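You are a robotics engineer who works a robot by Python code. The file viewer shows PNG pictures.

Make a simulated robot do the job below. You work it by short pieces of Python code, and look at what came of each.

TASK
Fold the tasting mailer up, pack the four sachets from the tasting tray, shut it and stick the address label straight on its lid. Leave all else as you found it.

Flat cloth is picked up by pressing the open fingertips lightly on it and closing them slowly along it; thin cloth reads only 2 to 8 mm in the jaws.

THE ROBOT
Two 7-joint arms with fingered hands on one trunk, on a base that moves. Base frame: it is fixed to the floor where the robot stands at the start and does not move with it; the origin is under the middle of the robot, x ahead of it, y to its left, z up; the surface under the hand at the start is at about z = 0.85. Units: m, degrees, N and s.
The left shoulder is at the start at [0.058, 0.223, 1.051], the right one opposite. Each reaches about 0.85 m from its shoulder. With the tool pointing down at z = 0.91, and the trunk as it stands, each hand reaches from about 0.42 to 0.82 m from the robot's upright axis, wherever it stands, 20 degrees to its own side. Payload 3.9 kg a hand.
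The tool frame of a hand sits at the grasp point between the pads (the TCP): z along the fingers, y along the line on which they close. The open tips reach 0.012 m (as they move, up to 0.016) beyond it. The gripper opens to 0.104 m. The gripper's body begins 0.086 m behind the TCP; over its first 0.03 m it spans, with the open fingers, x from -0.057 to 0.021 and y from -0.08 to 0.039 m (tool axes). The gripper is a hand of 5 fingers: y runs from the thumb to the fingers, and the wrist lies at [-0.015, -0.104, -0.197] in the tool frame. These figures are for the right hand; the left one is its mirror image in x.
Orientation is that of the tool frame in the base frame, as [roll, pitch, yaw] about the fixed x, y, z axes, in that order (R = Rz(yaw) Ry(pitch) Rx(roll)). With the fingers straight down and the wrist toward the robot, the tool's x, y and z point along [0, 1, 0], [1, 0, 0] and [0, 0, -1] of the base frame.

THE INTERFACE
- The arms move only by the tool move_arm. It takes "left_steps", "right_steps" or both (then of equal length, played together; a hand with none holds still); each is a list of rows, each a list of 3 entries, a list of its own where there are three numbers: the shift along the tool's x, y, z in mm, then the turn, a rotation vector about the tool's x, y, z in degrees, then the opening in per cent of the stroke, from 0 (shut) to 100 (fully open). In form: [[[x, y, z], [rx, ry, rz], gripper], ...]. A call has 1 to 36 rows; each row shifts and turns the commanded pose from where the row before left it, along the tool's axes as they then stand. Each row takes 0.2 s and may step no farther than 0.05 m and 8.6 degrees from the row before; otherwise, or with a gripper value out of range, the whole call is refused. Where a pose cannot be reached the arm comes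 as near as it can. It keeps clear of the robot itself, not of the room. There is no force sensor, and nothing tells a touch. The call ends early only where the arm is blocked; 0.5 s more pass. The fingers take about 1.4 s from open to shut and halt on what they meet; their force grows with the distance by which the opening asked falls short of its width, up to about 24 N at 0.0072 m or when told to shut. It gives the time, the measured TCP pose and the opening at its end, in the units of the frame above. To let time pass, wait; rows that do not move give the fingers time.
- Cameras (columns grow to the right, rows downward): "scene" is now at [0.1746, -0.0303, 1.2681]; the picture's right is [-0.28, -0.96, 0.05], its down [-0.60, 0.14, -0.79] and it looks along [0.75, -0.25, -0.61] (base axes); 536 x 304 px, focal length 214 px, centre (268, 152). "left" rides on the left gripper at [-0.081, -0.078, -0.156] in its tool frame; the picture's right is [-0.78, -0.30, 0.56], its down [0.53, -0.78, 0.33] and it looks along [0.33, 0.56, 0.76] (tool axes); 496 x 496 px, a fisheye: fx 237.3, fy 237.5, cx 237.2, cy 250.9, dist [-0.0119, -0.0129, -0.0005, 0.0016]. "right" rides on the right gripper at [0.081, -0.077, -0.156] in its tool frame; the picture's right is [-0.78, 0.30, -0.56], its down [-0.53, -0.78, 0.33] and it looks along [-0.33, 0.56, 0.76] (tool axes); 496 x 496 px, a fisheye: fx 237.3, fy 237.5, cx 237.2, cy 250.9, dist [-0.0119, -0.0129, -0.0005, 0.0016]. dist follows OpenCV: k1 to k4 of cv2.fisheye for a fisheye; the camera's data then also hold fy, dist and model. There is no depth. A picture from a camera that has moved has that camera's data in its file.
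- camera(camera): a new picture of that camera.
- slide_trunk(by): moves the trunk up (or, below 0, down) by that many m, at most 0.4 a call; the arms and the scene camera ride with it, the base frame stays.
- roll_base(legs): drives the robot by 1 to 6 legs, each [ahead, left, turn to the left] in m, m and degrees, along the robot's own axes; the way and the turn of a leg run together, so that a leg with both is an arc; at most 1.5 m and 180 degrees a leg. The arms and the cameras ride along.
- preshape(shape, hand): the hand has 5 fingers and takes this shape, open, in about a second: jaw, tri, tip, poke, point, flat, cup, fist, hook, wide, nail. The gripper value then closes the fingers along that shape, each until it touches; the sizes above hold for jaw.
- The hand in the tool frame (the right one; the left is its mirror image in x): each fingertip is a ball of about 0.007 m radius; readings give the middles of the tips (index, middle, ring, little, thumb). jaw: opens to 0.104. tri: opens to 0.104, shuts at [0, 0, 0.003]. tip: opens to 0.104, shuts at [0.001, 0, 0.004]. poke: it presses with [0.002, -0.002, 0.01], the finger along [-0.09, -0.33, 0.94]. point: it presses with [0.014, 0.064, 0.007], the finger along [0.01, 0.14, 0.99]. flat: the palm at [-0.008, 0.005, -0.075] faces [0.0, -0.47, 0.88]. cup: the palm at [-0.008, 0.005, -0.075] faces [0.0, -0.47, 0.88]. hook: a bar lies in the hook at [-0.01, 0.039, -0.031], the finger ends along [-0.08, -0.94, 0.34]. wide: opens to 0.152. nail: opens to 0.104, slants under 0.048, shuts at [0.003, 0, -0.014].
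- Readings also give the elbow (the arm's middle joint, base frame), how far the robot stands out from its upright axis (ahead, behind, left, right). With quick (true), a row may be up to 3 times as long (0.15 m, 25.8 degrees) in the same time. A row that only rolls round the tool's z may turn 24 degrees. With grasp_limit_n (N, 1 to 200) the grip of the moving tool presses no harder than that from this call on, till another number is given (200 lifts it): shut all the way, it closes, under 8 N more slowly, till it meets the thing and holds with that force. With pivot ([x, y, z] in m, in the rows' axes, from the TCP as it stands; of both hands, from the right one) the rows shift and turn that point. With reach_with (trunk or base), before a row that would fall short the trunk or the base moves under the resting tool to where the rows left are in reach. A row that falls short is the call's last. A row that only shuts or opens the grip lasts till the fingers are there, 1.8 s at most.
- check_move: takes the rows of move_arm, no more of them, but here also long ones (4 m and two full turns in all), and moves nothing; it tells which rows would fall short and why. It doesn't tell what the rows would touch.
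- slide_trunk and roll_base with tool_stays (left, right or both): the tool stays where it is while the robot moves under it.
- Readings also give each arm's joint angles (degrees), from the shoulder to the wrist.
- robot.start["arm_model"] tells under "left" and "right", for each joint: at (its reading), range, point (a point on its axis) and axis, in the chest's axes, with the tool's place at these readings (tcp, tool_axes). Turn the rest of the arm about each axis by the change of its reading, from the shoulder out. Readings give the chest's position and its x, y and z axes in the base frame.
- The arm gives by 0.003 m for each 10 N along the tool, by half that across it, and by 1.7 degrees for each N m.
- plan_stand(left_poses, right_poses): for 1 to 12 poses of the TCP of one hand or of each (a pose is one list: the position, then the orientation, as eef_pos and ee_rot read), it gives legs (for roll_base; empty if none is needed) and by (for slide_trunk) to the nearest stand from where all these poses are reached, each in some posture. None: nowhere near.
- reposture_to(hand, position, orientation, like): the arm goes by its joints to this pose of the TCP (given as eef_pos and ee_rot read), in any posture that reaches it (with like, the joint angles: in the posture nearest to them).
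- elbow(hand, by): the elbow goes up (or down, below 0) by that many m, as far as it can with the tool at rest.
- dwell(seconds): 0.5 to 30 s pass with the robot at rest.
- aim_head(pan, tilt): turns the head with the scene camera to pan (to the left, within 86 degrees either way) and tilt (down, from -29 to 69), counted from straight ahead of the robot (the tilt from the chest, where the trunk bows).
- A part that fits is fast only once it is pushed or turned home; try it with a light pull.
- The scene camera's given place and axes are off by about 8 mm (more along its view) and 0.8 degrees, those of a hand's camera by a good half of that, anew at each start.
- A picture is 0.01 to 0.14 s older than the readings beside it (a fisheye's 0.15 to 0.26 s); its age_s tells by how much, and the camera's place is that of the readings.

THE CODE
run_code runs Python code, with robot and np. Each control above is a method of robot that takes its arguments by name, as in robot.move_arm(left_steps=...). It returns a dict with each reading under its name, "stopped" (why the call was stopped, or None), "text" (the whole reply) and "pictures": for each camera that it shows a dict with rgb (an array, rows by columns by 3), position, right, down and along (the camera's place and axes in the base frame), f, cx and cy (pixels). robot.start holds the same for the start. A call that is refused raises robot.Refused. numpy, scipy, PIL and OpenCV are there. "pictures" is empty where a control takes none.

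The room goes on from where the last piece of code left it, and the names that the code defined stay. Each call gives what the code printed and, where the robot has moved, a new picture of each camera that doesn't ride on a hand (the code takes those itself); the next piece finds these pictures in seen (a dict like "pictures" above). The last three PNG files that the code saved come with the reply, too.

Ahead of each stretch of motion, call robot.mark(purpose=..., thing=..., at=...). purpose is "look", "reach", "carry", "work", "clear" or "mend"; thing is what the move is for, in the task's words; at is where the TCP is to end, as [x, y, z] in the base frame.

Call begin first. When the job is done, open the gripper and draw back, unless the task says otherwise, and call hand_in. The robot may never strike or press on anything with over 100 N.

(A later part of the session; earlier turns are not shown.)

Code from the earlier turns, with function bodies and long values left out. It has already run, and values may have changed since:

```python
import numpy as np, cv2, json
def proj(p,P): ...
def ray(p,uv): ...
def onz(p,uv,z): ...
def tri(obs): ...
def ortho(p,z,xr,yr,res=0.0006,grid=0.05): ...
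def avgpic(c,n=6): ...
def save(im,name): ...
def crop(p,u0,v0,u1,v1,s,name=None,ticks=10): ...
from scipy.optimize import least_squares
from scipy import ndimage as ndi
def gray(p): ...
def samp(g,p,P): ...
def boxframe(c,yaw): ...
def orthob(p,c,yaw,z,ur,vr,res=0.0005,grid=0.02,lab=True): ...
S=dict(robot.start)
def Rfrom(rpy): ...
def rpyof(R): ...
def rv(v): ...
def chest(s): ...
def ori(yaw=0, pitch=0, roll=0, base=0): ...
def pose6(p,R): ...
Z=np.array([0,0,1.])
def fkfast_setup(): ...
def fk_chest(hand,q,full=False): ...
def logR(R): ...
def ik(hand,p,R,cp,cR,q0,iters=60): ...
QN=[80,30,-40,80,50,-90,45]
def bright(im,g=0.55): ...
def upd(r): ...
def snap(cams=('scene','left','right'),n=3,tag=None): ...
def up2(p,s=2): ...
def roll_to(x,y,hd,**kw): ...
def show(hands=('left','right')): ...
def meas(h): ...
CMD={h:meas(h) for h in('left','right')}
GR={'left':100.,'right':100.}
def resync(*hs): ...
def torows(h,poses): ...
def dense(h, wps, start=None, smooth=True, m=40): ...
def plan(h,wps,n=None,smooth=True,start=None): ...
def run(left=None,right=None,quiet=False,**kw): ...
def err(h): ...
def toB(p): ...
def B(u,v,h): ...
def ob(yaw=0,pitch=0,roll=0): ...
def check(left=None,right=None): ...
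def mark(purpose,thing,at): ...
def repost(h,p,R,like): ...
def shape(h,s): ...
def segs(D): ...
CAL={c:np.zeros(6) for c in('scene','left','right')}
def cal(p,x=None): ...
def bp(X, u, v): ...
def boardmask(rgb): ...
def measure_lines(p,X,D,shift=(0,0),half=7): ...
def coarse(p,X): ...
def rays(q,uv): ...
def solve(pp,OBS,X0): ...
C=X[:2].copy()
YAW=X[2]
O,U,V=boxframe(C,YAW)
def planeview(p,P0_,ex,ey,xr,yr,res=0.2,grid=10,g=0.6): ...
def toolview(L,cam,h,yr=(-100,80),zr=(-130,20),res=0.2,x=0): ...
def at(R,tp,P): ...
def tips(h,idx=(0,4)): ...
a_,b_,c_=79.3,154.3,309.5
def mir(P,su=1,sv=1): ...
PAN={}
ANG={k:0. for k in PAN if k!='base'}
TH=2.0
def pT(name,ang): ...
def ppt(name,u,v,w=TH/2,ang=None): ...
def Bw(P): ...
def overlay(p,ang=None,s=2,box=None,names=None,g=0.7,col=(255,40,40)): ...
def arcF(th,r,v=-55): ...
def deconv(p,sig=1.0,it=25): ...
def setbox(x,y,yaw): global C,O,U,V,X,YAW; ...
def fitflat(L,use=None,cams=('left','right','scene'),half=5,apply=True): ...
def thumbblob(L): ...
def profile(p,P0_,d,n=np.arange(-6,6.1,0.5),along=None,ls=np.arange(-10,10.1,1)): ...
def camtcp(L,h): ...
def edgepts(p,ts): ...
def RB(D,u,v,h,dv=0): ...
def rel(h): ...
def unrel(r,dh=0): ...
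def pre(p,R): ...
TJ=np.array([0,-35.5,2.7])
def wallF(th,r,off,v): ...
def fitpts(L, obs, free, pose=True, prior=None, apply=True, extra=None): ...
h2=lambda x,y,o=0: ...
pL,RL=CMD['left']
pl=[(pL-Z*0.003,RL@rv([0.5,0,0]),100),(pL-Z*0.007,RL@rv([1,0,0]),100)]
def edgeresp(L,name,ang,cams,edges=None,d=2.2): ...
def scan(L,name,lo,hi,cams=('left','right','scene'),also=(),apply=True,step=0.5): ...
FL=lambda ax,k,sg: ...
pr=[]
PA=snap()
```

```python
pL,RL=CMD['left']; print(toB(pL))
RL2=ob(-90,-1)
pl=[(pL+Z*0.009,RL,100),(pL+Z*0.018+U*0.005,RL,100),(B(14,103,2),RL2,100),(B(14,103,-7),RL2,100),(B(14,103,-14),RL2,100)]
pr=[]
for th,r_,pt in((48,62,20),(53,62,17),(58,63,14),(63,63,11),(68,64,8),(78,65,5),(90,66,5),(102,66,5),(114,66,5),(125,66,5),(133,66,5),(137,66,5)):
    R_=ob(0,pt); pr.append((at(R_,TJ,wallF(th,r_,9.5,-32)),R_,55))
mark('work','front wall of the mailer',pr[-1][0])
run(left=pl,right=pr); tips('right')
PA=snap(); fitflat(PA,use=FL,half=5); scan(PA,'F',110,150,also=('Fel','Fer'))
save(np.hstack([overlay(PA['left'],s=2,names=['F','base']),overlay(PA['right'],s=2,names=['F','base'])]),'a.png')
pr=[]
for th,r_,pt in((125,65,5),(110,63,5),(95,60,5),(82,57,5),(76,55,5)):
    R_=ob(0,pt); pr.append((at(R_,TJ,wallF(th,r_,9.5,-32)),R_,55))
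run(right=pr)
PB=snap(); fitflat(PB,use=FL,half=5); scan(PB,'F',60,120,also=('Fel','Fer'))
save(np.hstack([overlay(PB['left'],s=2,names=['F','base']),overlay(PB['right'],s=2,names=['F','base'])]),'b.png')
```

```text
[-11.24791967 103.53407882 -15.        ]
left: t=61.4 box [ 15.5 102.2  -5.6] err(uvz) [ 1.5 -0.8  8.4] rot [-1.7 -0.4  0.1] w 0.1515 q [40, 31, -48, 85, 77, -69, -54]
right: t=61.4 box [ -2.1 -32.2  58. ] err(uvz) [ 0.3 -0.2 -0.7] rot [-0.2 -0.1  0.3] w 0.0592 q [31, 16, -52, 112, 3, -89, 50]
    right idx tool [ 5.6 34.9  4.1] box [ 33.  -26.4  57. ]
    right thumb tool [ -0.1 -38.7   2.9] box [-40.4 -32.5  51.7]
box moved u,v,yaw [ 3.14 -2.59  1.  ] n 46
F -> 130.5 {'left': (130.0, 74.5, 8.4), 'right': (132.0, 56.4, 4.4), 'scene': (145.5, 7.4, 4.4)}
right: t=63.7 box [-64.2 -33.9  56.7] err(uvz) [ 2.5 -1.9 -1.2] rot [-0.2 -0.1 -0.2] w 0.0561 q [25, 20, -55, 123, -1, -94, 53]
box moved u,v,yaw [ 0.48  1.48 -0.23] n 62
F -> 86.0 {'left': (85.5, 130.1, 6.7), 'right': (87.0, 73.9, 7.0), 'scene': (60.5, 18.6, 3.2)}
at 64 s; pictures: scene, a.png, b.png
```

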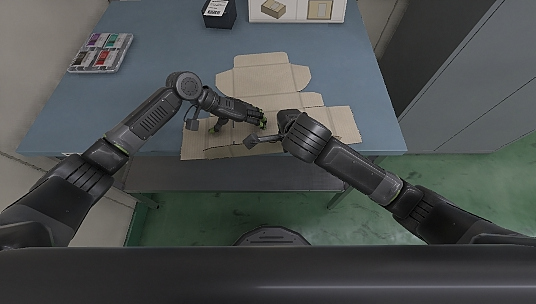

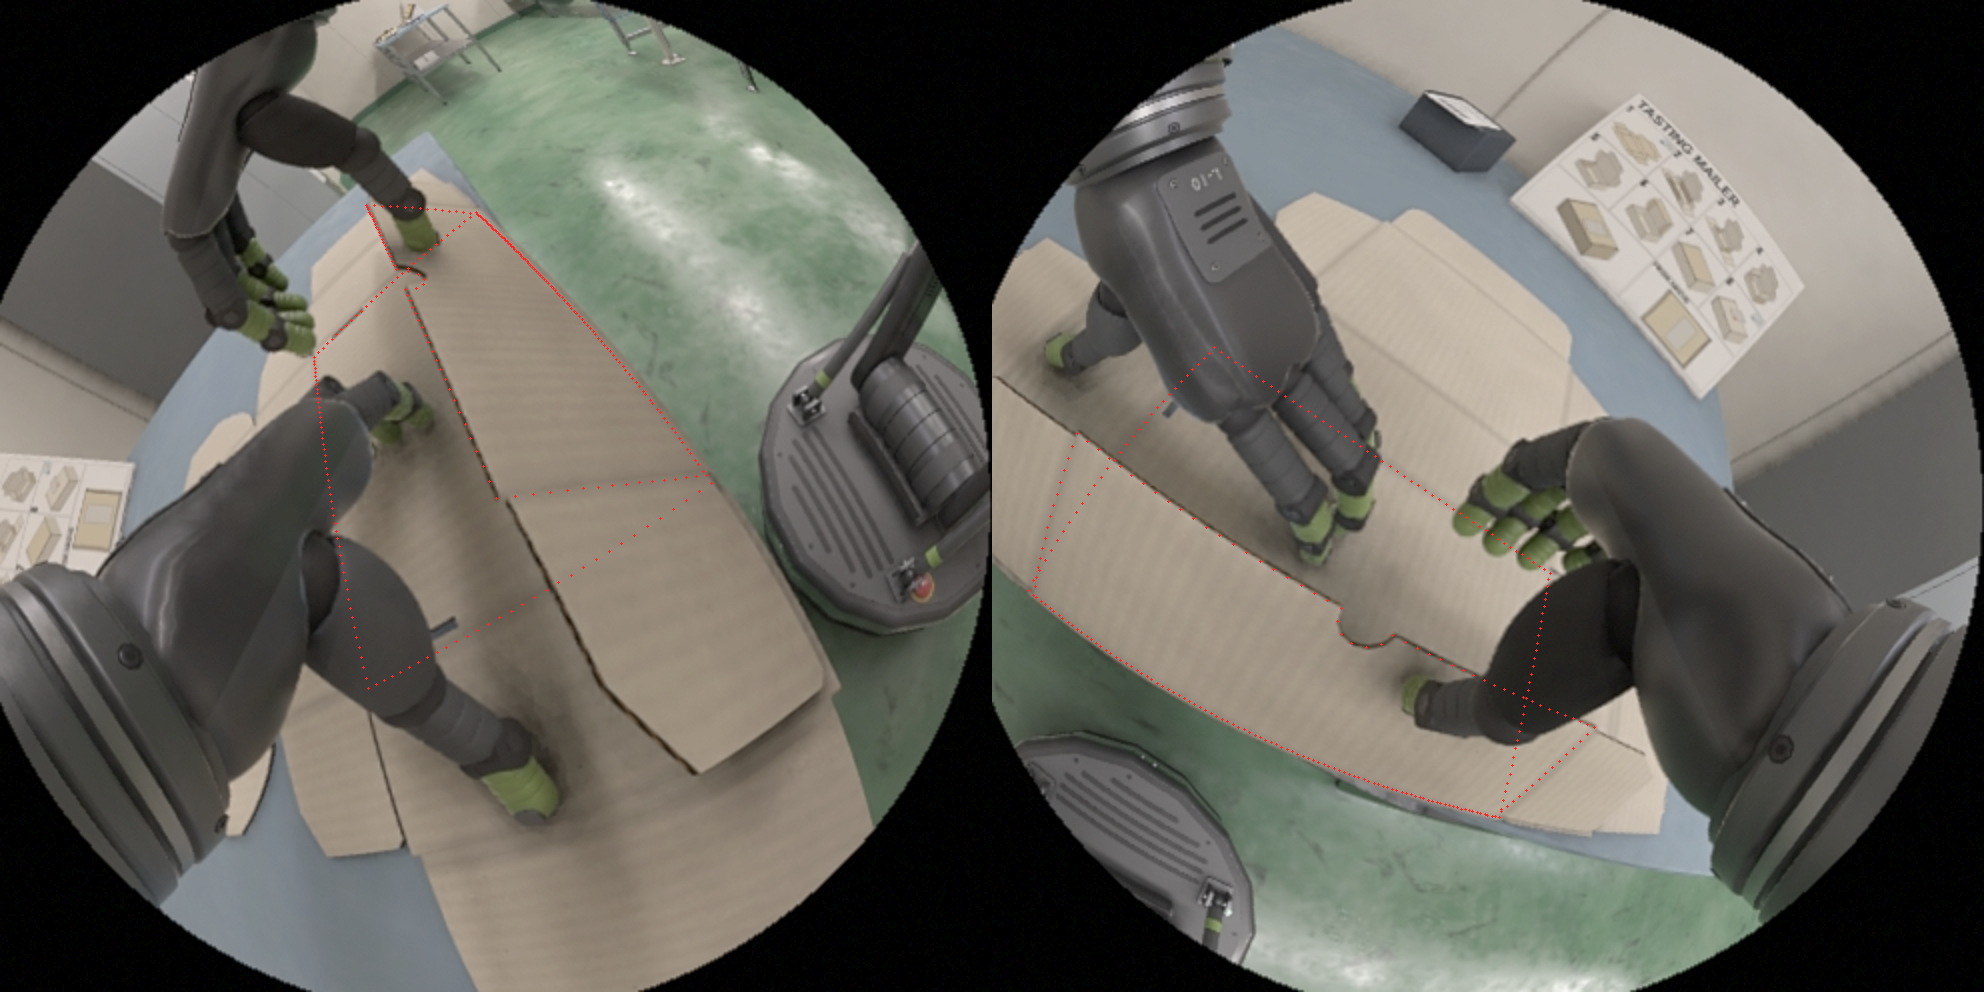

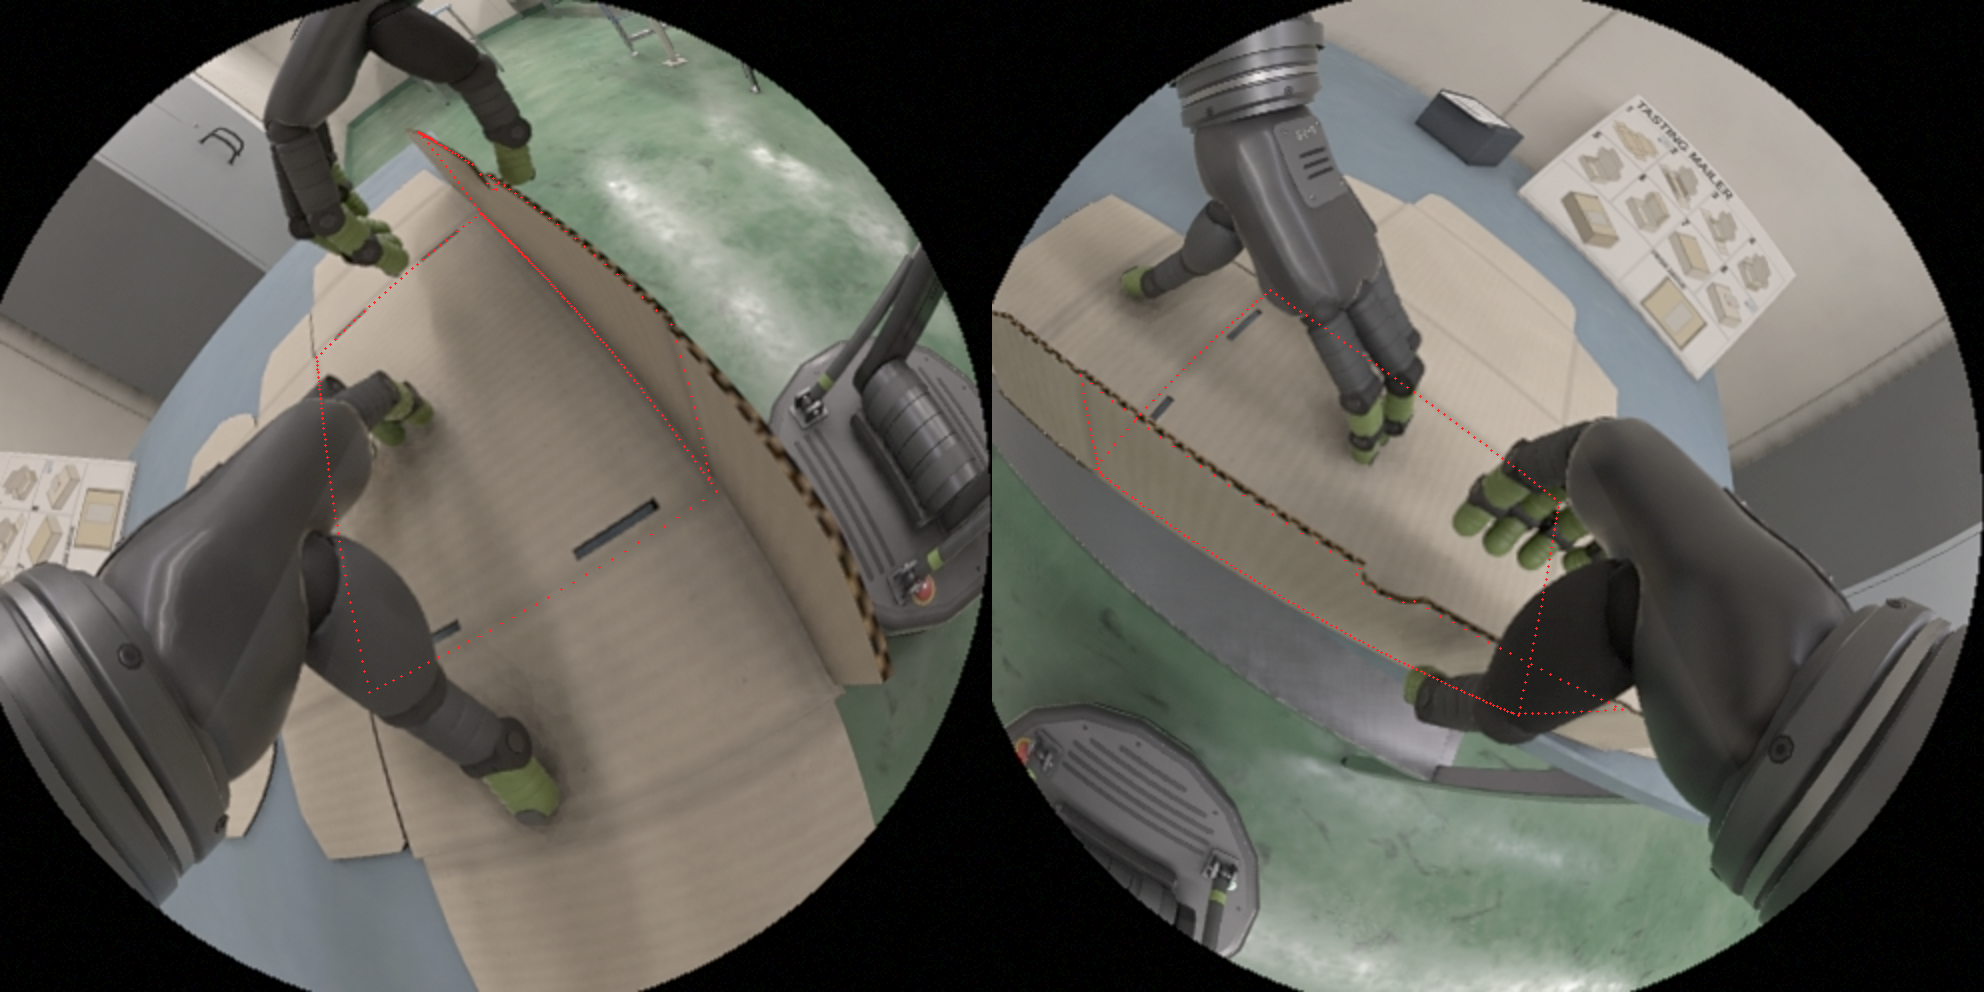

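```python
B1=(C[0],C[1],YAW); print('now',B1)
x0,y0,h0=S['robot x, y, heading']; Ro,Ru,Rv_=boxframe((x0,y0),h0)
cp,cR=chest(S)
FT=np.array([-14,100,-20.])
for yw,lat in((28,-0.03),(28,0.0),(35,-0.03),(20,-0.03)):
    c=Ro+Ru*0.479+Rv_*lat; setbox(c[0],c[1],-9+yw); out=[]
    for h,p_,R_ in[('left',at(ob(-90,22),FT,B(135,70,12)),ob(-90,22)),('left',at(ob(-90,22),FT,B(125,290,20)),ob(-90,22)),('left',at(ob(-90,28),FT,B(45,70,55)),ob(-90,28)),('left',at(ob(-90,24),FT,B(-130,175,40)),ob(-90,24)),
                   ('left',at(ob(-90,35),TJ,B(-55,272,-14)),ob(-90,35)),('left',B(0,60,120),ob(-90,0)),('right',B(-65,55,15),ob(0,6)),('right',B(-79,45,140),ob(0,-12)),('right',B(-50,-60,15),ob(0,0))]:
        q,e,er,m=ik(h,p_,R_,cp,cR,QN); out.append(f'{m:.0f}' if e<0.002 else f'x{e*1000:.0f}')
    print(yw,lat,out)
setbox(*B1)
```

```text
now (np.float64(0.401613424642644), np.float64(-0.24179080055045377), np.float64(-3.1089856078501223))
28 -0.03 ['53', '45', '56', '23', '33', '42', '29', '28', '39']
28 0.0 ['54', '40', '58', '25', '35', '40', '32', '31', '40']
35 -0.03 ['60', '54', '47', '17', '25', '38', '29', '28', '43']
20 -0.03 ['37', '32', '55', '31', '43', '46', '31', '29', '36']
at 64 s; pictures: none, as the robot has not moved
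```

```python
c=Ro+Ru*0.479+Rv_*(-0.02); B2=(c[0],c[1],19.0)
setbox(*B2); RLs=ob(-90,22); pLs=at(RLs,FT,B(125,290,115)); setbox(*B1)
pL,RL=CMD['left']
pl=plan('left',[(pL+Z*0.035,RL,100,25),(pLs,RLs,100)])
Rp=ob(0,3); wp=lambda v,r: wallF(86,r,0,v)
pr=[(*CMD['right'],55)]*3
pr+=plan('right',[(wp(0,52),Rp,50,25),(wp(52,42),Rp,40,25)],start=pr[-1])
pr+=[(pr[-1][0],Rp,20),(pr[-1][0],Rp,0)]
print(len(pl),len(pr)); check(left=pl,right=pr)
mark('reach','front wall of the mailer',pr[-1][0])
run(left=pl,right=pr,grasp_limit_n=18); tips('right',(0,1,2,4))
shape('left','flat')
PA=snap()
save(np.hstack([overlay(PA['left'],s=2,names=['F','base']),overlay(PA['right'],s=2,names=['F','base'])]),'a.png')
a=toolview(PA,'right','left',yr=(-150,130),zr=(-220,20),res=0.3)
pT_,RT_=meas('left'); f_=RT_@np.array([0,0.88,0.47]); b=planeview(PA['scene'],pT_+RT_@np.array([0,0.005,-0.075]),f_,RT_[:,0],(-180,140),(-130,110),res=0.3)
save(np.hstack([a[:800],b[:800]]),'b.png')
```

```text
12 9
every row is in reach
left fingertips at the last pose, as now bent (base frame): [[0.457, 0.066, 0.953], [0.474, 0.07, 0.953], [0.49, 0.077, 0.956], [0.501, 0.096, 0.972], [0.413, 0.215, 0.891]]
right fingertips at the last pose, as now bent (base frame): [[0.359, -0.182, 0.889], [0.358, -0.199, 0.889], [0.358, -0.216, 0.893], [0.36, -0.231, 0.906], [0.288, -0.184, 0.887]]
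left: t=67.4 box [ 17.2 381.   59.4] err(uvz) [-0.1  2.2  0.4] rot [-0.2  0.1 -0.1] w 0.1515 q [12, 59, -12, 79, 119, -67, -81]
right: t=67.4 box [-80.4  52.6  40.6] err(uvz) [ 1.8  0.6 -2.3] rot [ 0.1 -0.2  0.3] w 0.0001 q [26, 7, -63, 114, -8, -98, 57]
    right idx tool [5.3 4.2 4. ] box [-76.   57.9  36.8]
    right mid tool [-11.3   4.3   2.5] box [-75.9  41.3  38.3]
    right ring tool [-26.3   4.   -0.3] box [-76.3  26.3  41.1]
    right thumb tool [ 0.4 -8.6  2. ] box [-88.9  53.   38.1]
left flat 0.096 [[-0.011, 0.0965, -0.0238], [0.0102, 0.105, -0.0192], [0.0327, 0.0963, -0.0244], [0.0548, 0.0762, -0.0372], [-0.0524, 0.0512, -0.0481]]
cam in tool [-259.  201.  -59.]
at 68 s; pictures: scene, a.png
```

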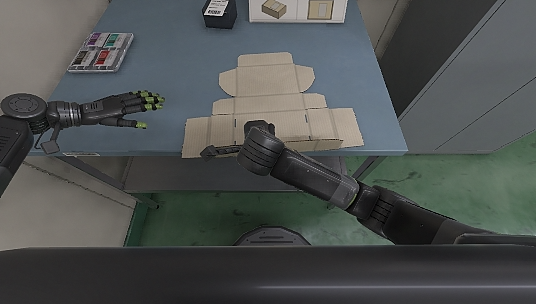

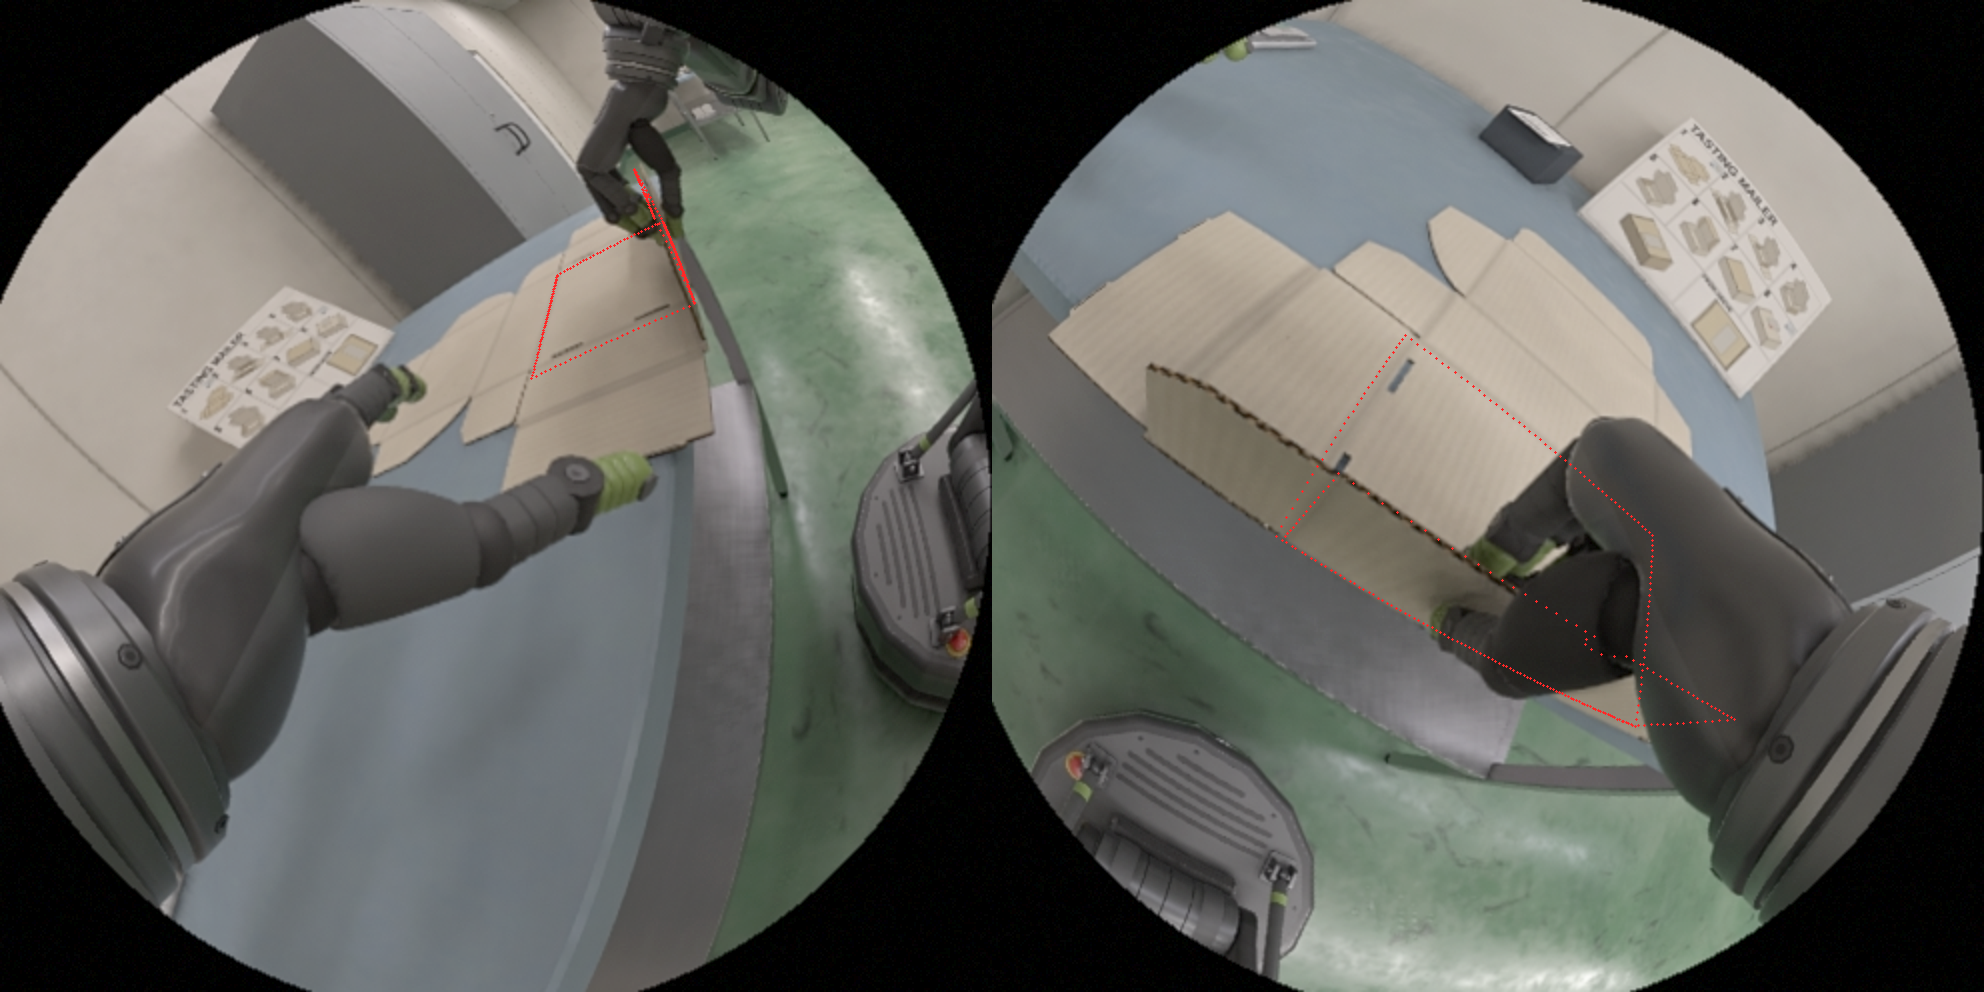

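```python
FLAT=np.array([[-11,96.5,-23.8],[10.2,105,-19.2],[32.7,96.3,-24.4],[54.8,76.2,-37.2],[-52.4,51.2,-48.1]])
FTH=FLAT[4]
gr=rel('right'); print(gr[0])
def carried(gr,pose,H,gam):
    keep=(C[0],C[1],YAW); setbox(*pose)
    hp=np.array([-a_,0,0]); Rg=rv([0,gam,0]); P=hp+Rg@(gr[0]-hp)+[0,0,H]
    out=(Bw(P),rv([0,0,YAW])@Rg@gr[1]); setbox(*keep); return out
B1a=np.array(B1); B2a=np.array(B2)
wps=[]
for s_,H in((0,25),(0.25,75),(0.65,125),(1,150)):
    wps.append((*carried(gr,B1a+(B2a-B1a)*s_,H,np.degrees(np.arcsin(H/460))*0.9),0,22))
pr=plan('right',wps)
setbox(*B2); RLs=ob(-90,26)
pl=[(*CMD['left'],100)]*(len(pr)-5)+plan('left',[(at(RLs,FTH,B(112,285,26)),RLs,100)],n=5)
check(left=pl,right=pr)
mark('carry','mailer blank, lifted for the back wall',pr[-1][0])
run(left=pl,right=pr)
PA=snap()
save(bright(np.hstack([up2(PA['left']),up2(PA['right'])]),0.7),'a.png')
```

```text
[-82.2297719   52.          42.89769011]
every row is in reach
left fingertips at the last pose, as now bent (base frame): [[0.499, 0.007, 0.873], [0.522, 0.004, 0.873], [0.541, 0.02, 0.874], [0.553, 0.05, 0.876], [0.444, 0.042, 0.875]]
right fingertips at the last pose, as now bent (base frame): [[0.35, -0.236, 1.036], [0.356, -0.248, 1.037], [0.361, -0.264, 1.04], [0.368, -0.279, 1.052], [0.34, -0.243, 1.04]]
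left: t=71.2 box [164.2 310.4 -38.6] err(uvz) [-0.2  0.5  1.1] rot [ 0.1  0.3 -0. ] w 0.096 q [24, 42, -20, 56, 113, -68, -95]
right: t=71.2 box [-68.2  50.2 190.5] err(uvz) [ 1.3 -1.8 -1.4] rot [ 0.1  0.2 -0.1] w 0.0001 q [58, 14, -52, 112, 48, -110, 43]
at 71 s; pictures: scene, a.png
```

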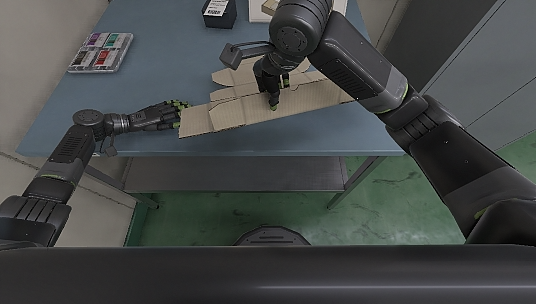

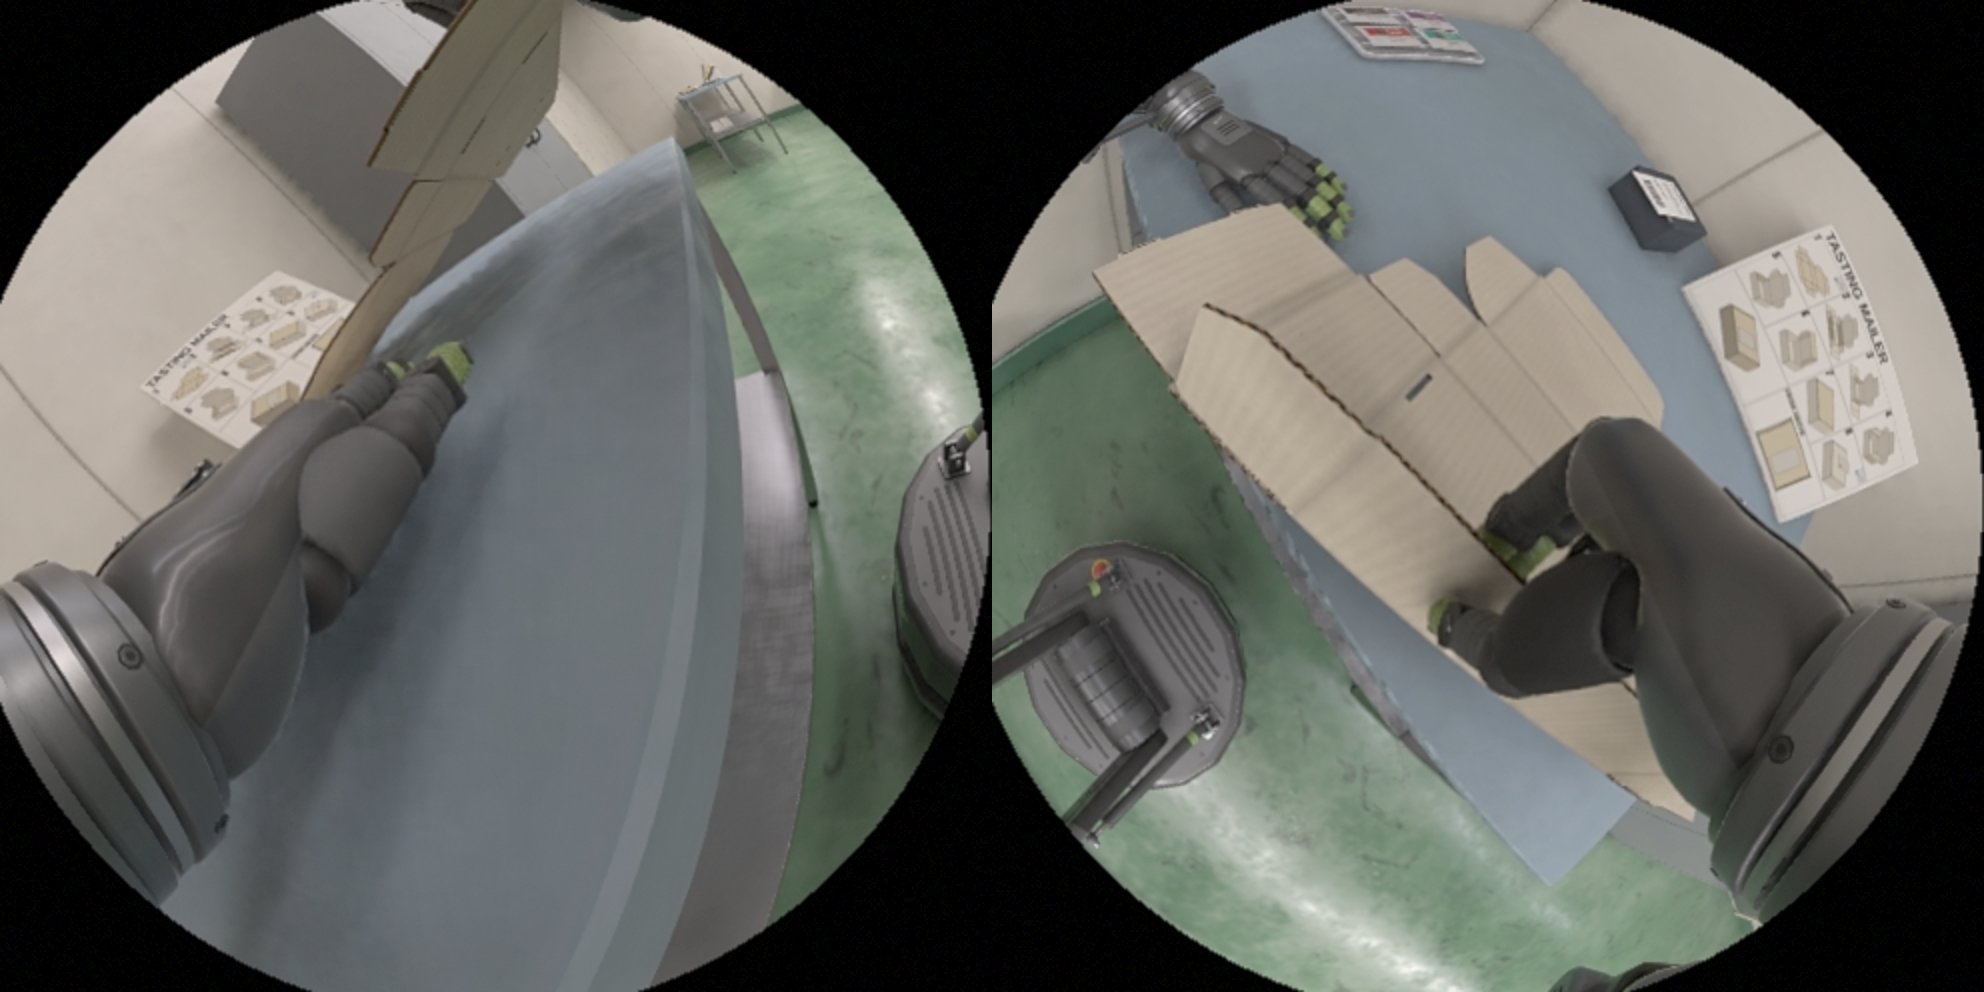

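```python
tips('left',(0,1,2,3,4))
BT=[np.eye(3),np.zeros(3)]
def pT(name,ang):
    par,hp,ax,_=PAN[name]
    if par is None: return BT[0],BT[1]
    Rp,tp=pT(par,ang); R=rv(np.array(ax,float)*ang[name]); h=np.array([hp[0],hp[1],TH/2])
    return Rp@R,Rp@(h-R@h)+tp
def fit6(L,obs,free,x0=None):
    Q={c:cal(L[c]) for c in set(o[0] for o in obs)}
    def f(x):
        ang=dict(ANG); ang.update(zip(free,x[6:])); BT[0]=rv(x[3:6]); BT[1]=x[:3]; res=[]
        for c,nm,pt,px in obs:
            if np.ndim(pt)==1: res+=list(proj(Q[c],Bw(ppt(nm,pt[0],pt[1],ang=ang)))-px)
            else:
                A_,B_=[Bw(ppt(nm,*e,ang=ang)) for e in pt]; n=np.cross(A_-Q[c]['position'],B_-Q[c]['position']); n/=np.linalg.norm(n)
                res.append(Q[c]['f']*(n@ray(Q[c],px)))
        return np.r_[res,(x[6:]-[ANG[k] for k in free])*0.05]
    s=least_squares(f,np.r_[x0 if x0 is not None else np.zeros(6),[ANG[k] for k in free]],loss='soft_l1'); f(s.x); ANG.update(zip(free,s.x[6:]))
    print('t',np.round(s.x[:3],1),'r',np.round(s.x[3:6],1),dict(zip(free,np.round(s.x[6:],1).tolist())),'res',np.round(s.fun[:len(s.fun)-len(free)],1).tolist())
obs=[('right','Il',(-74,280.3),h2(1095,273,992)),('right','Il',(74,280.3),h2(1283,205,992)),('right','base',(26,117.2),h2(1410,398,992)),('right','base',(58,117.2),h2(1430,376,992)),
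('right','Dl',(282,179),h2(1490,237,992)),('right','Fel',(-136.5,196),h2(1208,305,992)),('left','Il',(74,280.3),h2(370,165)),('left','Kel',(136.5,196),h2(371,260)),('right','lid',(c_,112),h2(1545,277,992)),('right','Kel',(136.5,196),h2(1405,258,992)),
('scene','Il',(-74,280.3),(179.5,137.5))]
fit6(PA,obs,['F','K','lid'],[0,0,120,0,17,0])
for nm,u,v in[('base',-a_,52),('base',a_,120),('Kel',150,180),('Dl',190,160),('Dl',222,179),('Dl',260,179),('lid',260,100),('T',381,90),('Il',74,280)]: print(nm,u,v,np.round(ppt(nm,u,v)))
save(np.hstack([overlay(PA['left'],s=2),overlay(PA['right'],s=2)]),'a.png')
```

```text
left idx tool [-11.5  96.5 -25.1] box [153.  234.5  26.2]
    left mid tool [ 10.1 106.1 -20.6] box [174.6 223.9  26.2]
    left ring tool [ 32.8  98.1 -24.4] box [197.3 232.8  26. ]
    left lit tool [ 54.4  76.3 -36.1] box [218.9 257.5  26.9]
    left thumb tool [-40.9  56.2 -46.2] box [123.6 280.   27.7]
t [-18.6 -15.7 126. ] r [  3.5  22.  -10.4] {'F': 85.7, 'K': 2.8, 'lid': 2.9} res [-2.8, 0.1, -2.1, -0.7, 0.4, 2.3, 1.5, 1.4, 0.2, -0.9, -0.1, -0.2, -0.6, 4.3, -0.1, 0.0, -1.3, -0.2, 0.2, 0.6, -0.1, -0.2]
base -79.3 52 [-81.  48. 158.]
base 79.3 120 [ 76.  89. 100.]
Kel 150 180 [153. 136.  78.]
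Dl 190 160 [187. 110.  66.]
Dl 222 179 [221. 123.  57.]
Dl 260 179 [257. 116.  46.]
lid 260 100 [242.  39.  44.]
T 381 90 [354.   8.   9.]
Il 74 280 [102. 247. 106.]
at 71 s; pictures: a.png
```

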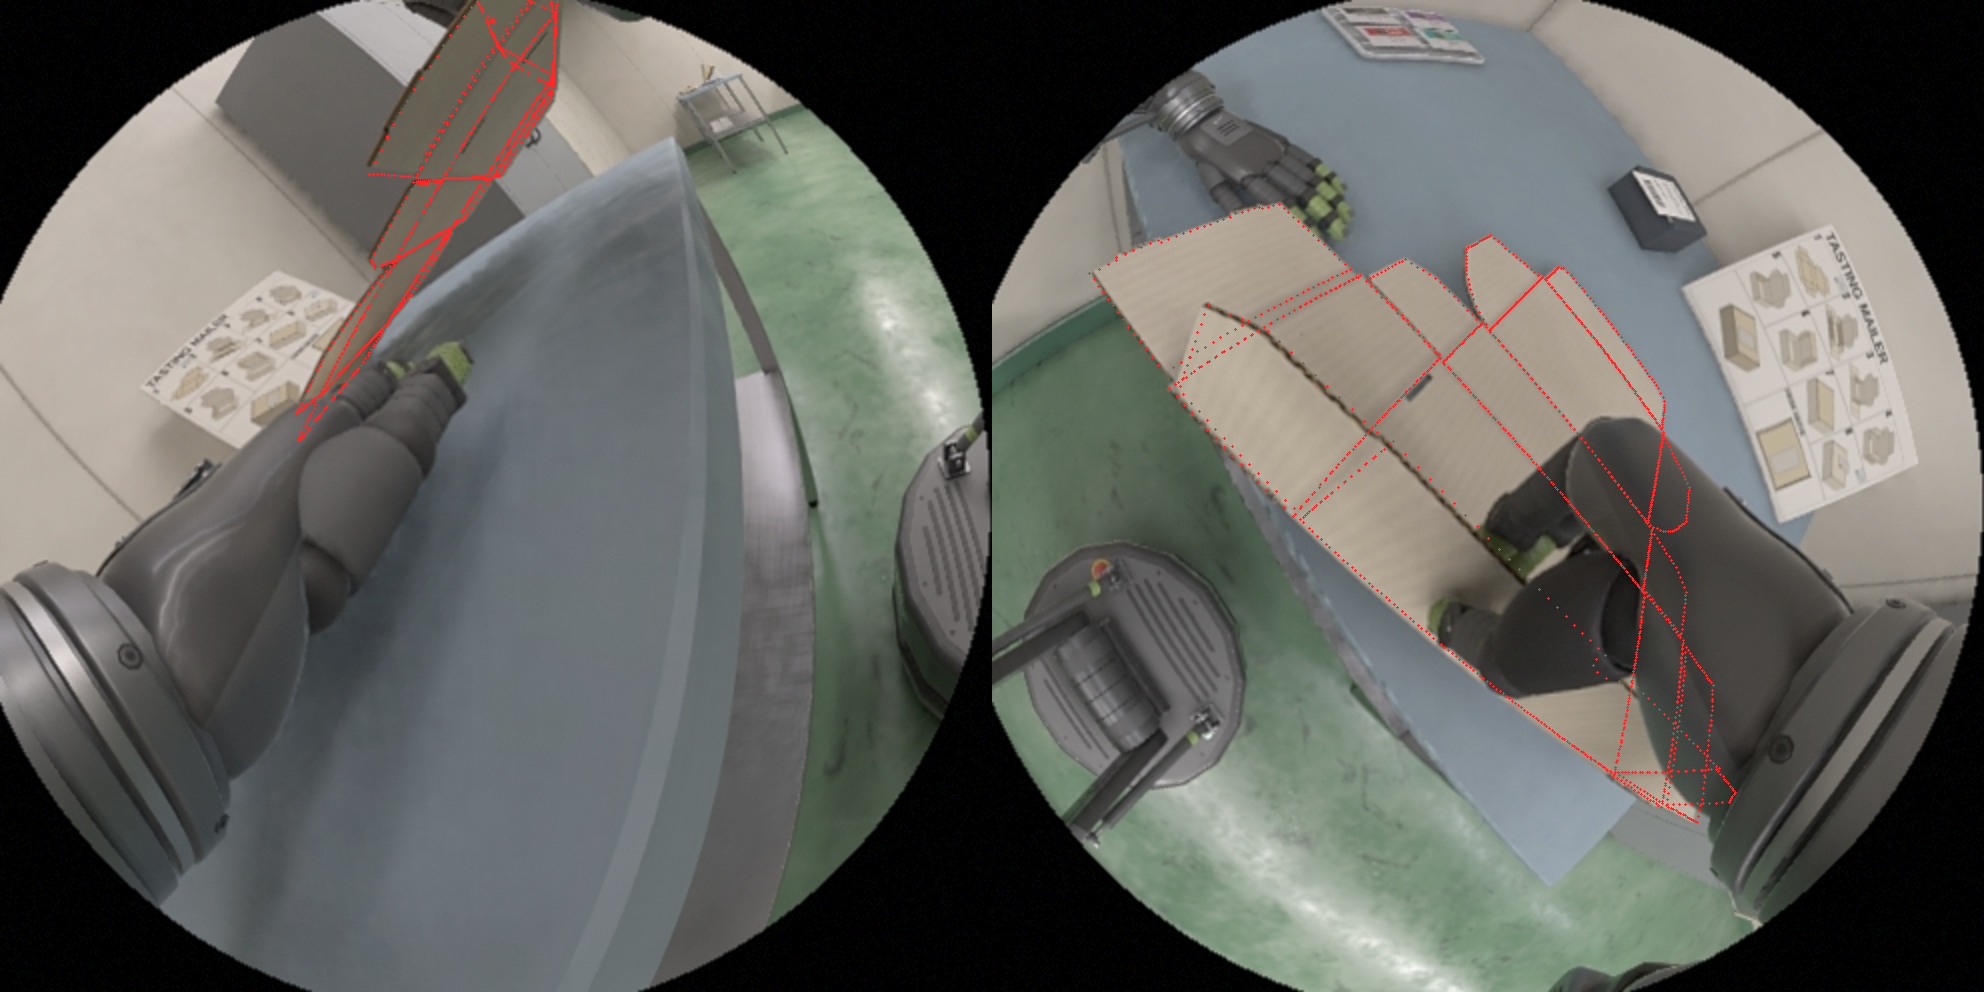

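```python
Pc=Bw(ppt('base',-a_,52)); ex=rv([0,0,YAW])@BT[0]@np.array([0,1,0]); y3=np.degrees(np.arctan2(-ex[0],ex[1])); print('yaw',y3)
o_,u3,v3=boxframe((0,0),y3); c=Pc+u3*a_/1000-v3*0.052
B3=(c[0],c[1],y3); setbox(*B3); BT[0]=np.eye(3); BT[1]=np.zeros(3); ANG.update(K=0,lid=0,F=86)
FTH=np.array([-41,56,-46.2]); RLs=ob(-98,26)
print(toB(CMD['left'][0]+CMD['left'][1]@FTH/1000))
pl=plan('left',[(at(RLs,FTH,B(128,200,24)),RLs,100,30),(at(RLs,FTH,B(136,85,23)),RLs,100,28)])
n0=len(pl)
pr=[(*CMD['right'],0)]*(n0-1)
pr+=plan('right',[(*carried(gr,B3,H,g_),0,st_) for H,g_,st_ in((110,13,24),(60,5,24),(20,-4,20),(1,-8,10))])
check(left=pl,right=pr)
mark('work','back wall of the mailer',pl[-1][0])
run(left=pl,right=pr)
PA=snap()
save(bright(np.hstack([up2(PA['left']),up2(PA['right'])]),0.7),'a.png')
```

```text
yaw 8.205468081243133
[ 77.8397892  317.74262054  26.39647282]
left hand would fall short: row 4, 5, 6, 7, 8 (row 4: the arm is stretched; short by 0.027 m and 4.0 degrees; the last pose is in reach with the trunk moved by -0.2 m; with reach_with the robot looks for a place from which the rows are in reach)
left fingertips at the last pose, as now bent (base frame): [[0.576, -0.227, 0.87], [0.597, -0.238, 0.87], [0.62, -0.229, 0.87], [0.642, -0.204, 0.871], [0.546, -0.181, 0.873]]
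right fingertips at the last pose, as now bent (base frame): [[0.336, -0.241, 0.888], [0.337, -0.257, 0.89], [0.335, -0.275, 0.892], [0.336, -0.289, 0.904], [0.323, -0.247, 0.888]]
left: t=73.6 box [158.  271.1 -41.3] err(uvz) [-22.7 162.    1.8] rot [0.1 0.2 6.6] w 0.096 q [58, 21, -34, 1, 108, -84, -119]
right: t=73.6 box [-67.3  56.2 190.5] err(uvz) [ 20.8   4.2 147.4] rot [-2.3 25.1 10.5] w 0.0001 q [58, 14, -52, 112, 47, -110, 43]
at 74 s; pictures: scene, a.png
```

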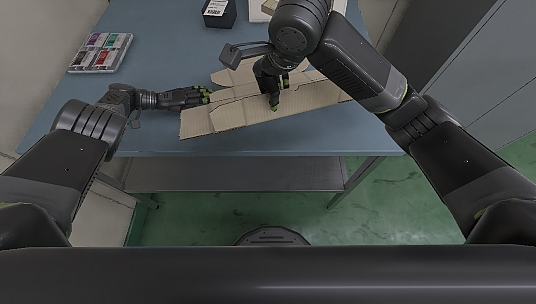

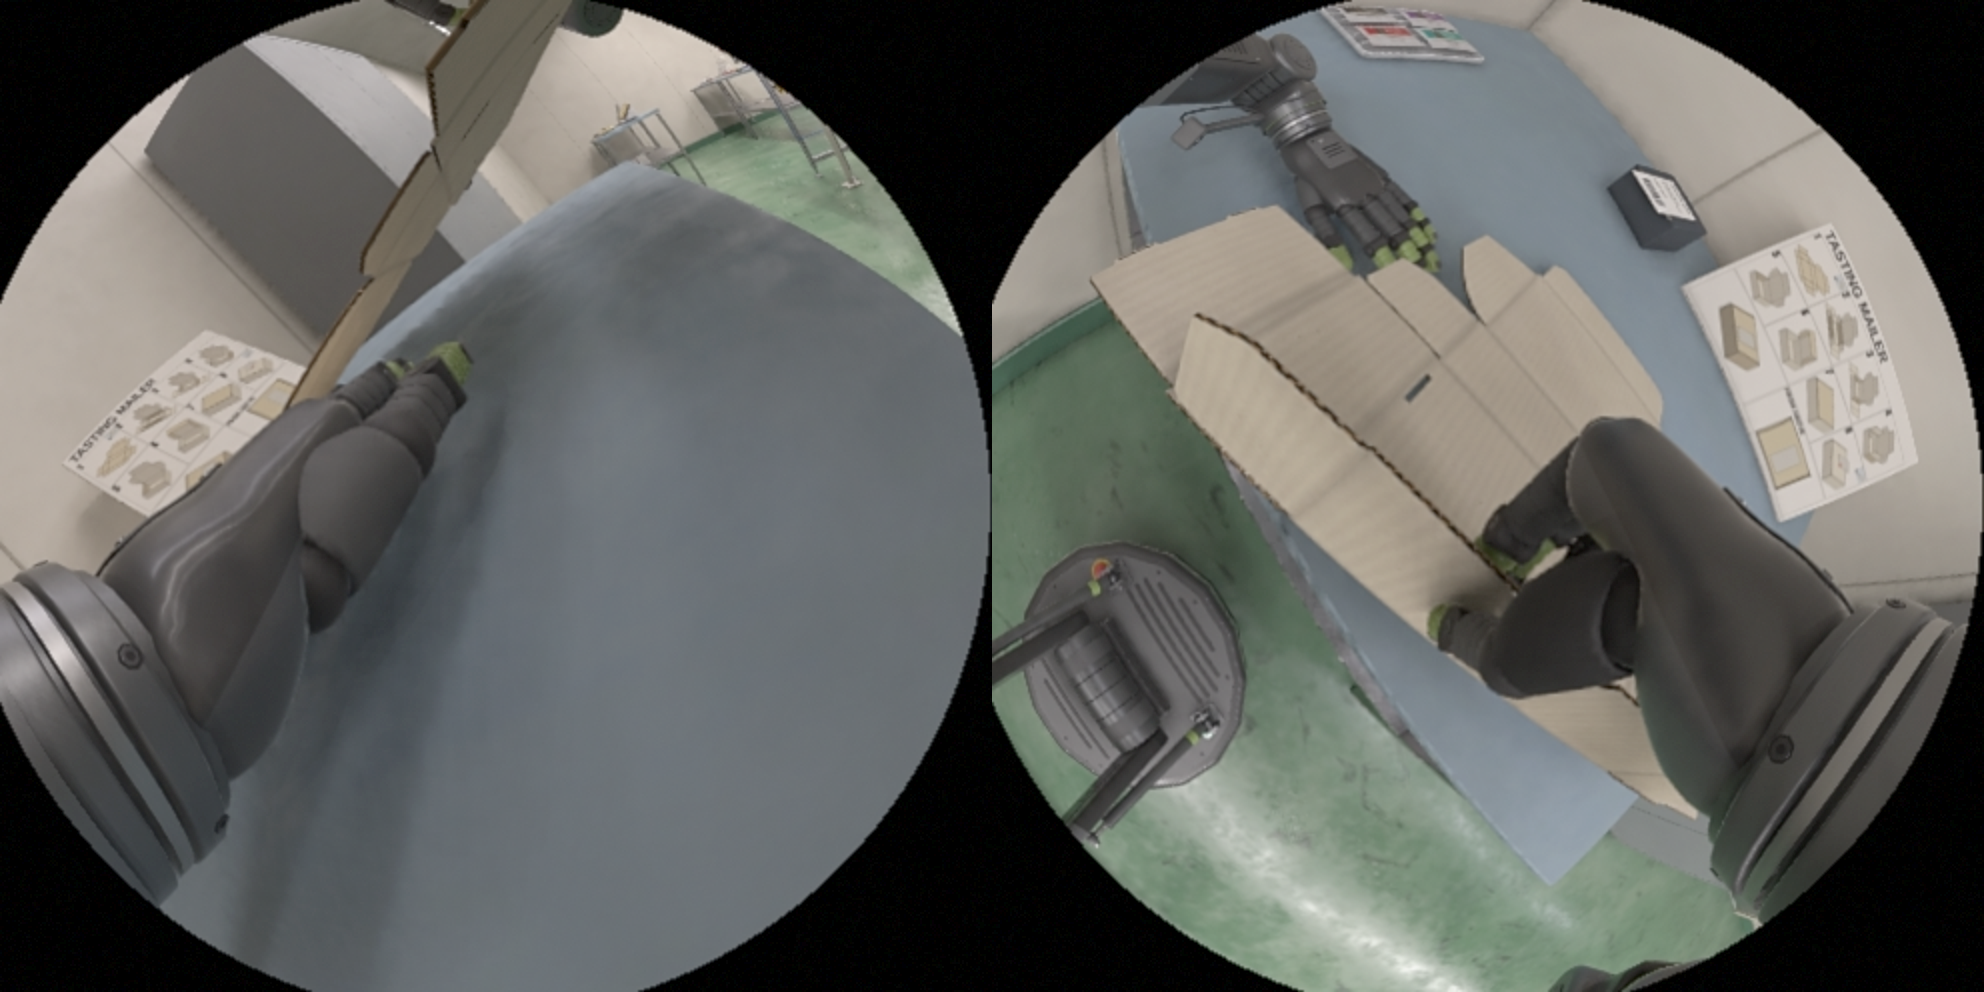

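```python
import re
def truecmd(h):
    r=robot.check_move(**{h+'_steps':[[[0,0,0],[0,0,0],GR[h]]]})
    m=re.search(h+r' fingertips at the last pose.*?: (\[\[.*?\]\])',r['text']); W=np.array(json.loads(m.group(1))); T=np.array(S[h+'_fingertips'])
    p,R=meas(h); print(h,r['text'].split('\n')[0][:100],'cmd-meas',np.round((W-(p+T@R.T)).mean(0)*1000,1))
truecmd('left'); truecmd('right')
resync()
def ok(left=None,right=None):
    d={'left':left,'right':right}; d={h:list(v) for h,v in d.items() if v}
    N=max(len(v) for v in d.values())
    for h in d: d[h]+= [d[h][-1]]*(N-len(d[h]))
    idx=list(range(N)) if N<=36 else sorted(set(np.linspace(0,N-1,36).round().astype(int)))
    r=robot.check_move(**{h+'_steps':torows(h,[v[i] for i in idx]) for h,v in d.items()})
    g=r['text'].startswith('every row is in reach')
    if not g: print(r['text'][:600])
    return g
def go(left=None,right=None,**kw):
    assert ok(left,right),'not in reach'
    r=run(left,right,**kw)
    for h in('left','right'):
        if np.linalg.norm(meas(h)[0]-CMD[h][0])>0.025: print('!! FAR FROM COMMAND',h,r['text'][:500])
    return r
cp,cR=chest(S)
for fw,lat in((0.06,0),(0.09,0),(0.12,0),(0.09,-0.04),(0.09,0.04)):
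    out=[]
    for h,p_,R_ in[('left',at(RLs,FTH,B(136,85,23)),RLs),('left',at(ob(-93,26),FTH,B(136,85,23)),ob(-93,26)),('left',at(RLs,FTH,B(36,85,49)),RLs),('left',at(ob(-90,24),FT,B(-130,175,40)),ob(-90,24)),
                   ('left',at(ob(-90,35),TJ,B(-55,272,-14)),ob(-90,35)),('left',B(0,60,120),ob(-90,0)),('right',B(-65,55,15),ob(0,6)),('right',*meas('right')),('right',B(-50,-60,15),ob(0,0))]:
        q,e,er,m=ik(h,p_,R_,cp+Ru*fw+Rv_*lat,cR,QN); out.append(f'{m:.0f}' if e<0.002 else f'x{e*1000:.0f}')
    print(fw,lat,out)
```

```text
left every row is in reach cmd-meas [0.2 0.2 0.2]
right every row is in reach cmd-meas [-0.2  1.   0.8]
0.06 0 ['25', '38', '52', '25', '36', '34', '21', '21', '22']
0.09 0 ['43', '45', '56', '22', '32', '28', '17', '15', '17']
0.12 0 ['47', '49', '54', '20', '29', '21', '13', '10', '12']
0.09 -0.04 ['40', '47', '53', '26', '36', '25', '22', '20', '19']
0.09 0.04 ['40', '43', '53', '20', '29', '31', '13', '11', '16']
at 74 s; pictures: scene
```

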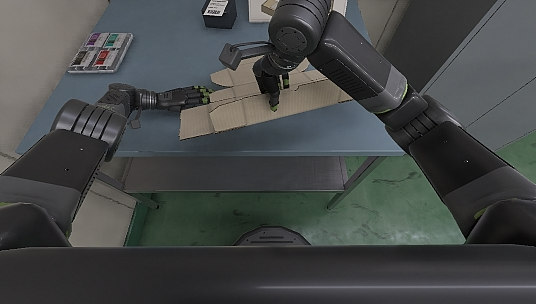

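```python
mark('reach','back wall of the mailer',at(RLs,FTH,B(136,85,23)))
r=upd(robot.roll_base(legs=[[0.08,-0.03,0]],tool_stays='both')); show(); err('left'); err('right'); resync()
pl=plan('left',[(at(RLs,FTH,B(130,180,24)),RLs,100,30),(at(RLs,FTH,B(136,85,23)),RLs,100,28)])
n0=len(pl)
pr=[(*CMD['right'],0)]*(n0-1)
pr+=plan('right',[(*carried(gr,B3,H,g_),0,st_) for H,g_,st_ in((110,13,24),(60,5,24),(20,-4,20),(1,-8,10))])
mark('work','back wall of the mailer',pl[-1][0])
go(left=pl,right=pr)
PA=snap()
save(np.hstack([overlay(PA['left'],s=2,names=['base']),overlay(PA['right'],s=2,names=['base'])]),'a.png')
```

```text
t 74.2 stopped: None base [-0.0381, -0.1775, -8.6] chest [-0.0656, -0.1733, 1.2496]
  left [0.5426, 0.0054, 0.8078] [154.2, 0.3, 6.8] w 0.096 flat q [58.2, 20.8, -34.0, 1.2, 108.4, -83.5, -119.1]
  right [0.3502, -0.2405, 1.04] [-165.6, -0.2, 109.0] w 0.0001 jaw q [57.8, 13.9, -52.0, 112.2, 47.4, -110.1, 43.4]
left: t=74.2 box [158.8 270.9 -41.7] err(uvz) [ 0.8 -0.2 -0.4] rot [ 0.1  0.1 -0. ] w 0.096 q [58, 21, -34, 1, 108, -84, -119]
right: t=74.2 box [-66.7  54.9 190.5] err(uvz) [ 0.6 -1.3  0. ] rot [0.1 0.2 0.1] w 0.0001 q [58, 14, -52, 112, 47, -110, 43]
left hand would fall short: row 1, 2, 3, 4, 5 (row 1: the arm is stretched; short by 0.026 m and 2.0 degrees; the last pose is in reach with the trunk moved by -0.15 m; with reach_with the robot looks for a place from which the rows are in reach)
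left fingertips at the last pose, as now bent (base frame): [[0.576, -0.227, 0.871], [0.597, -0.238, 0.871], [0.62, -0.229, 0.871], [0.642, -0.204, 0.872], [0.546, -0.182, 0.873]]
right fingertips at the last pose, as now bent (base frame): [[0.331, -0.242, 0.89], [0.333, -0.254, 0.891], [0.33, -0.272, 0.894], [0.333, -0.287, 0.905], [0.319, -0.247, 0
Traceback (most recent call last):
  File "code48", line 9, in <module>
    go(left=pl,right=pr)
    ~~^^^^^^^^^^^^^^^^^^
  File "code47", line 19, in go
    assert ok(left,right),'not in reach'
           ~~^^^^^^^^^^^^
AssertionError: not in reach
at 74 s; pictures: scene
```

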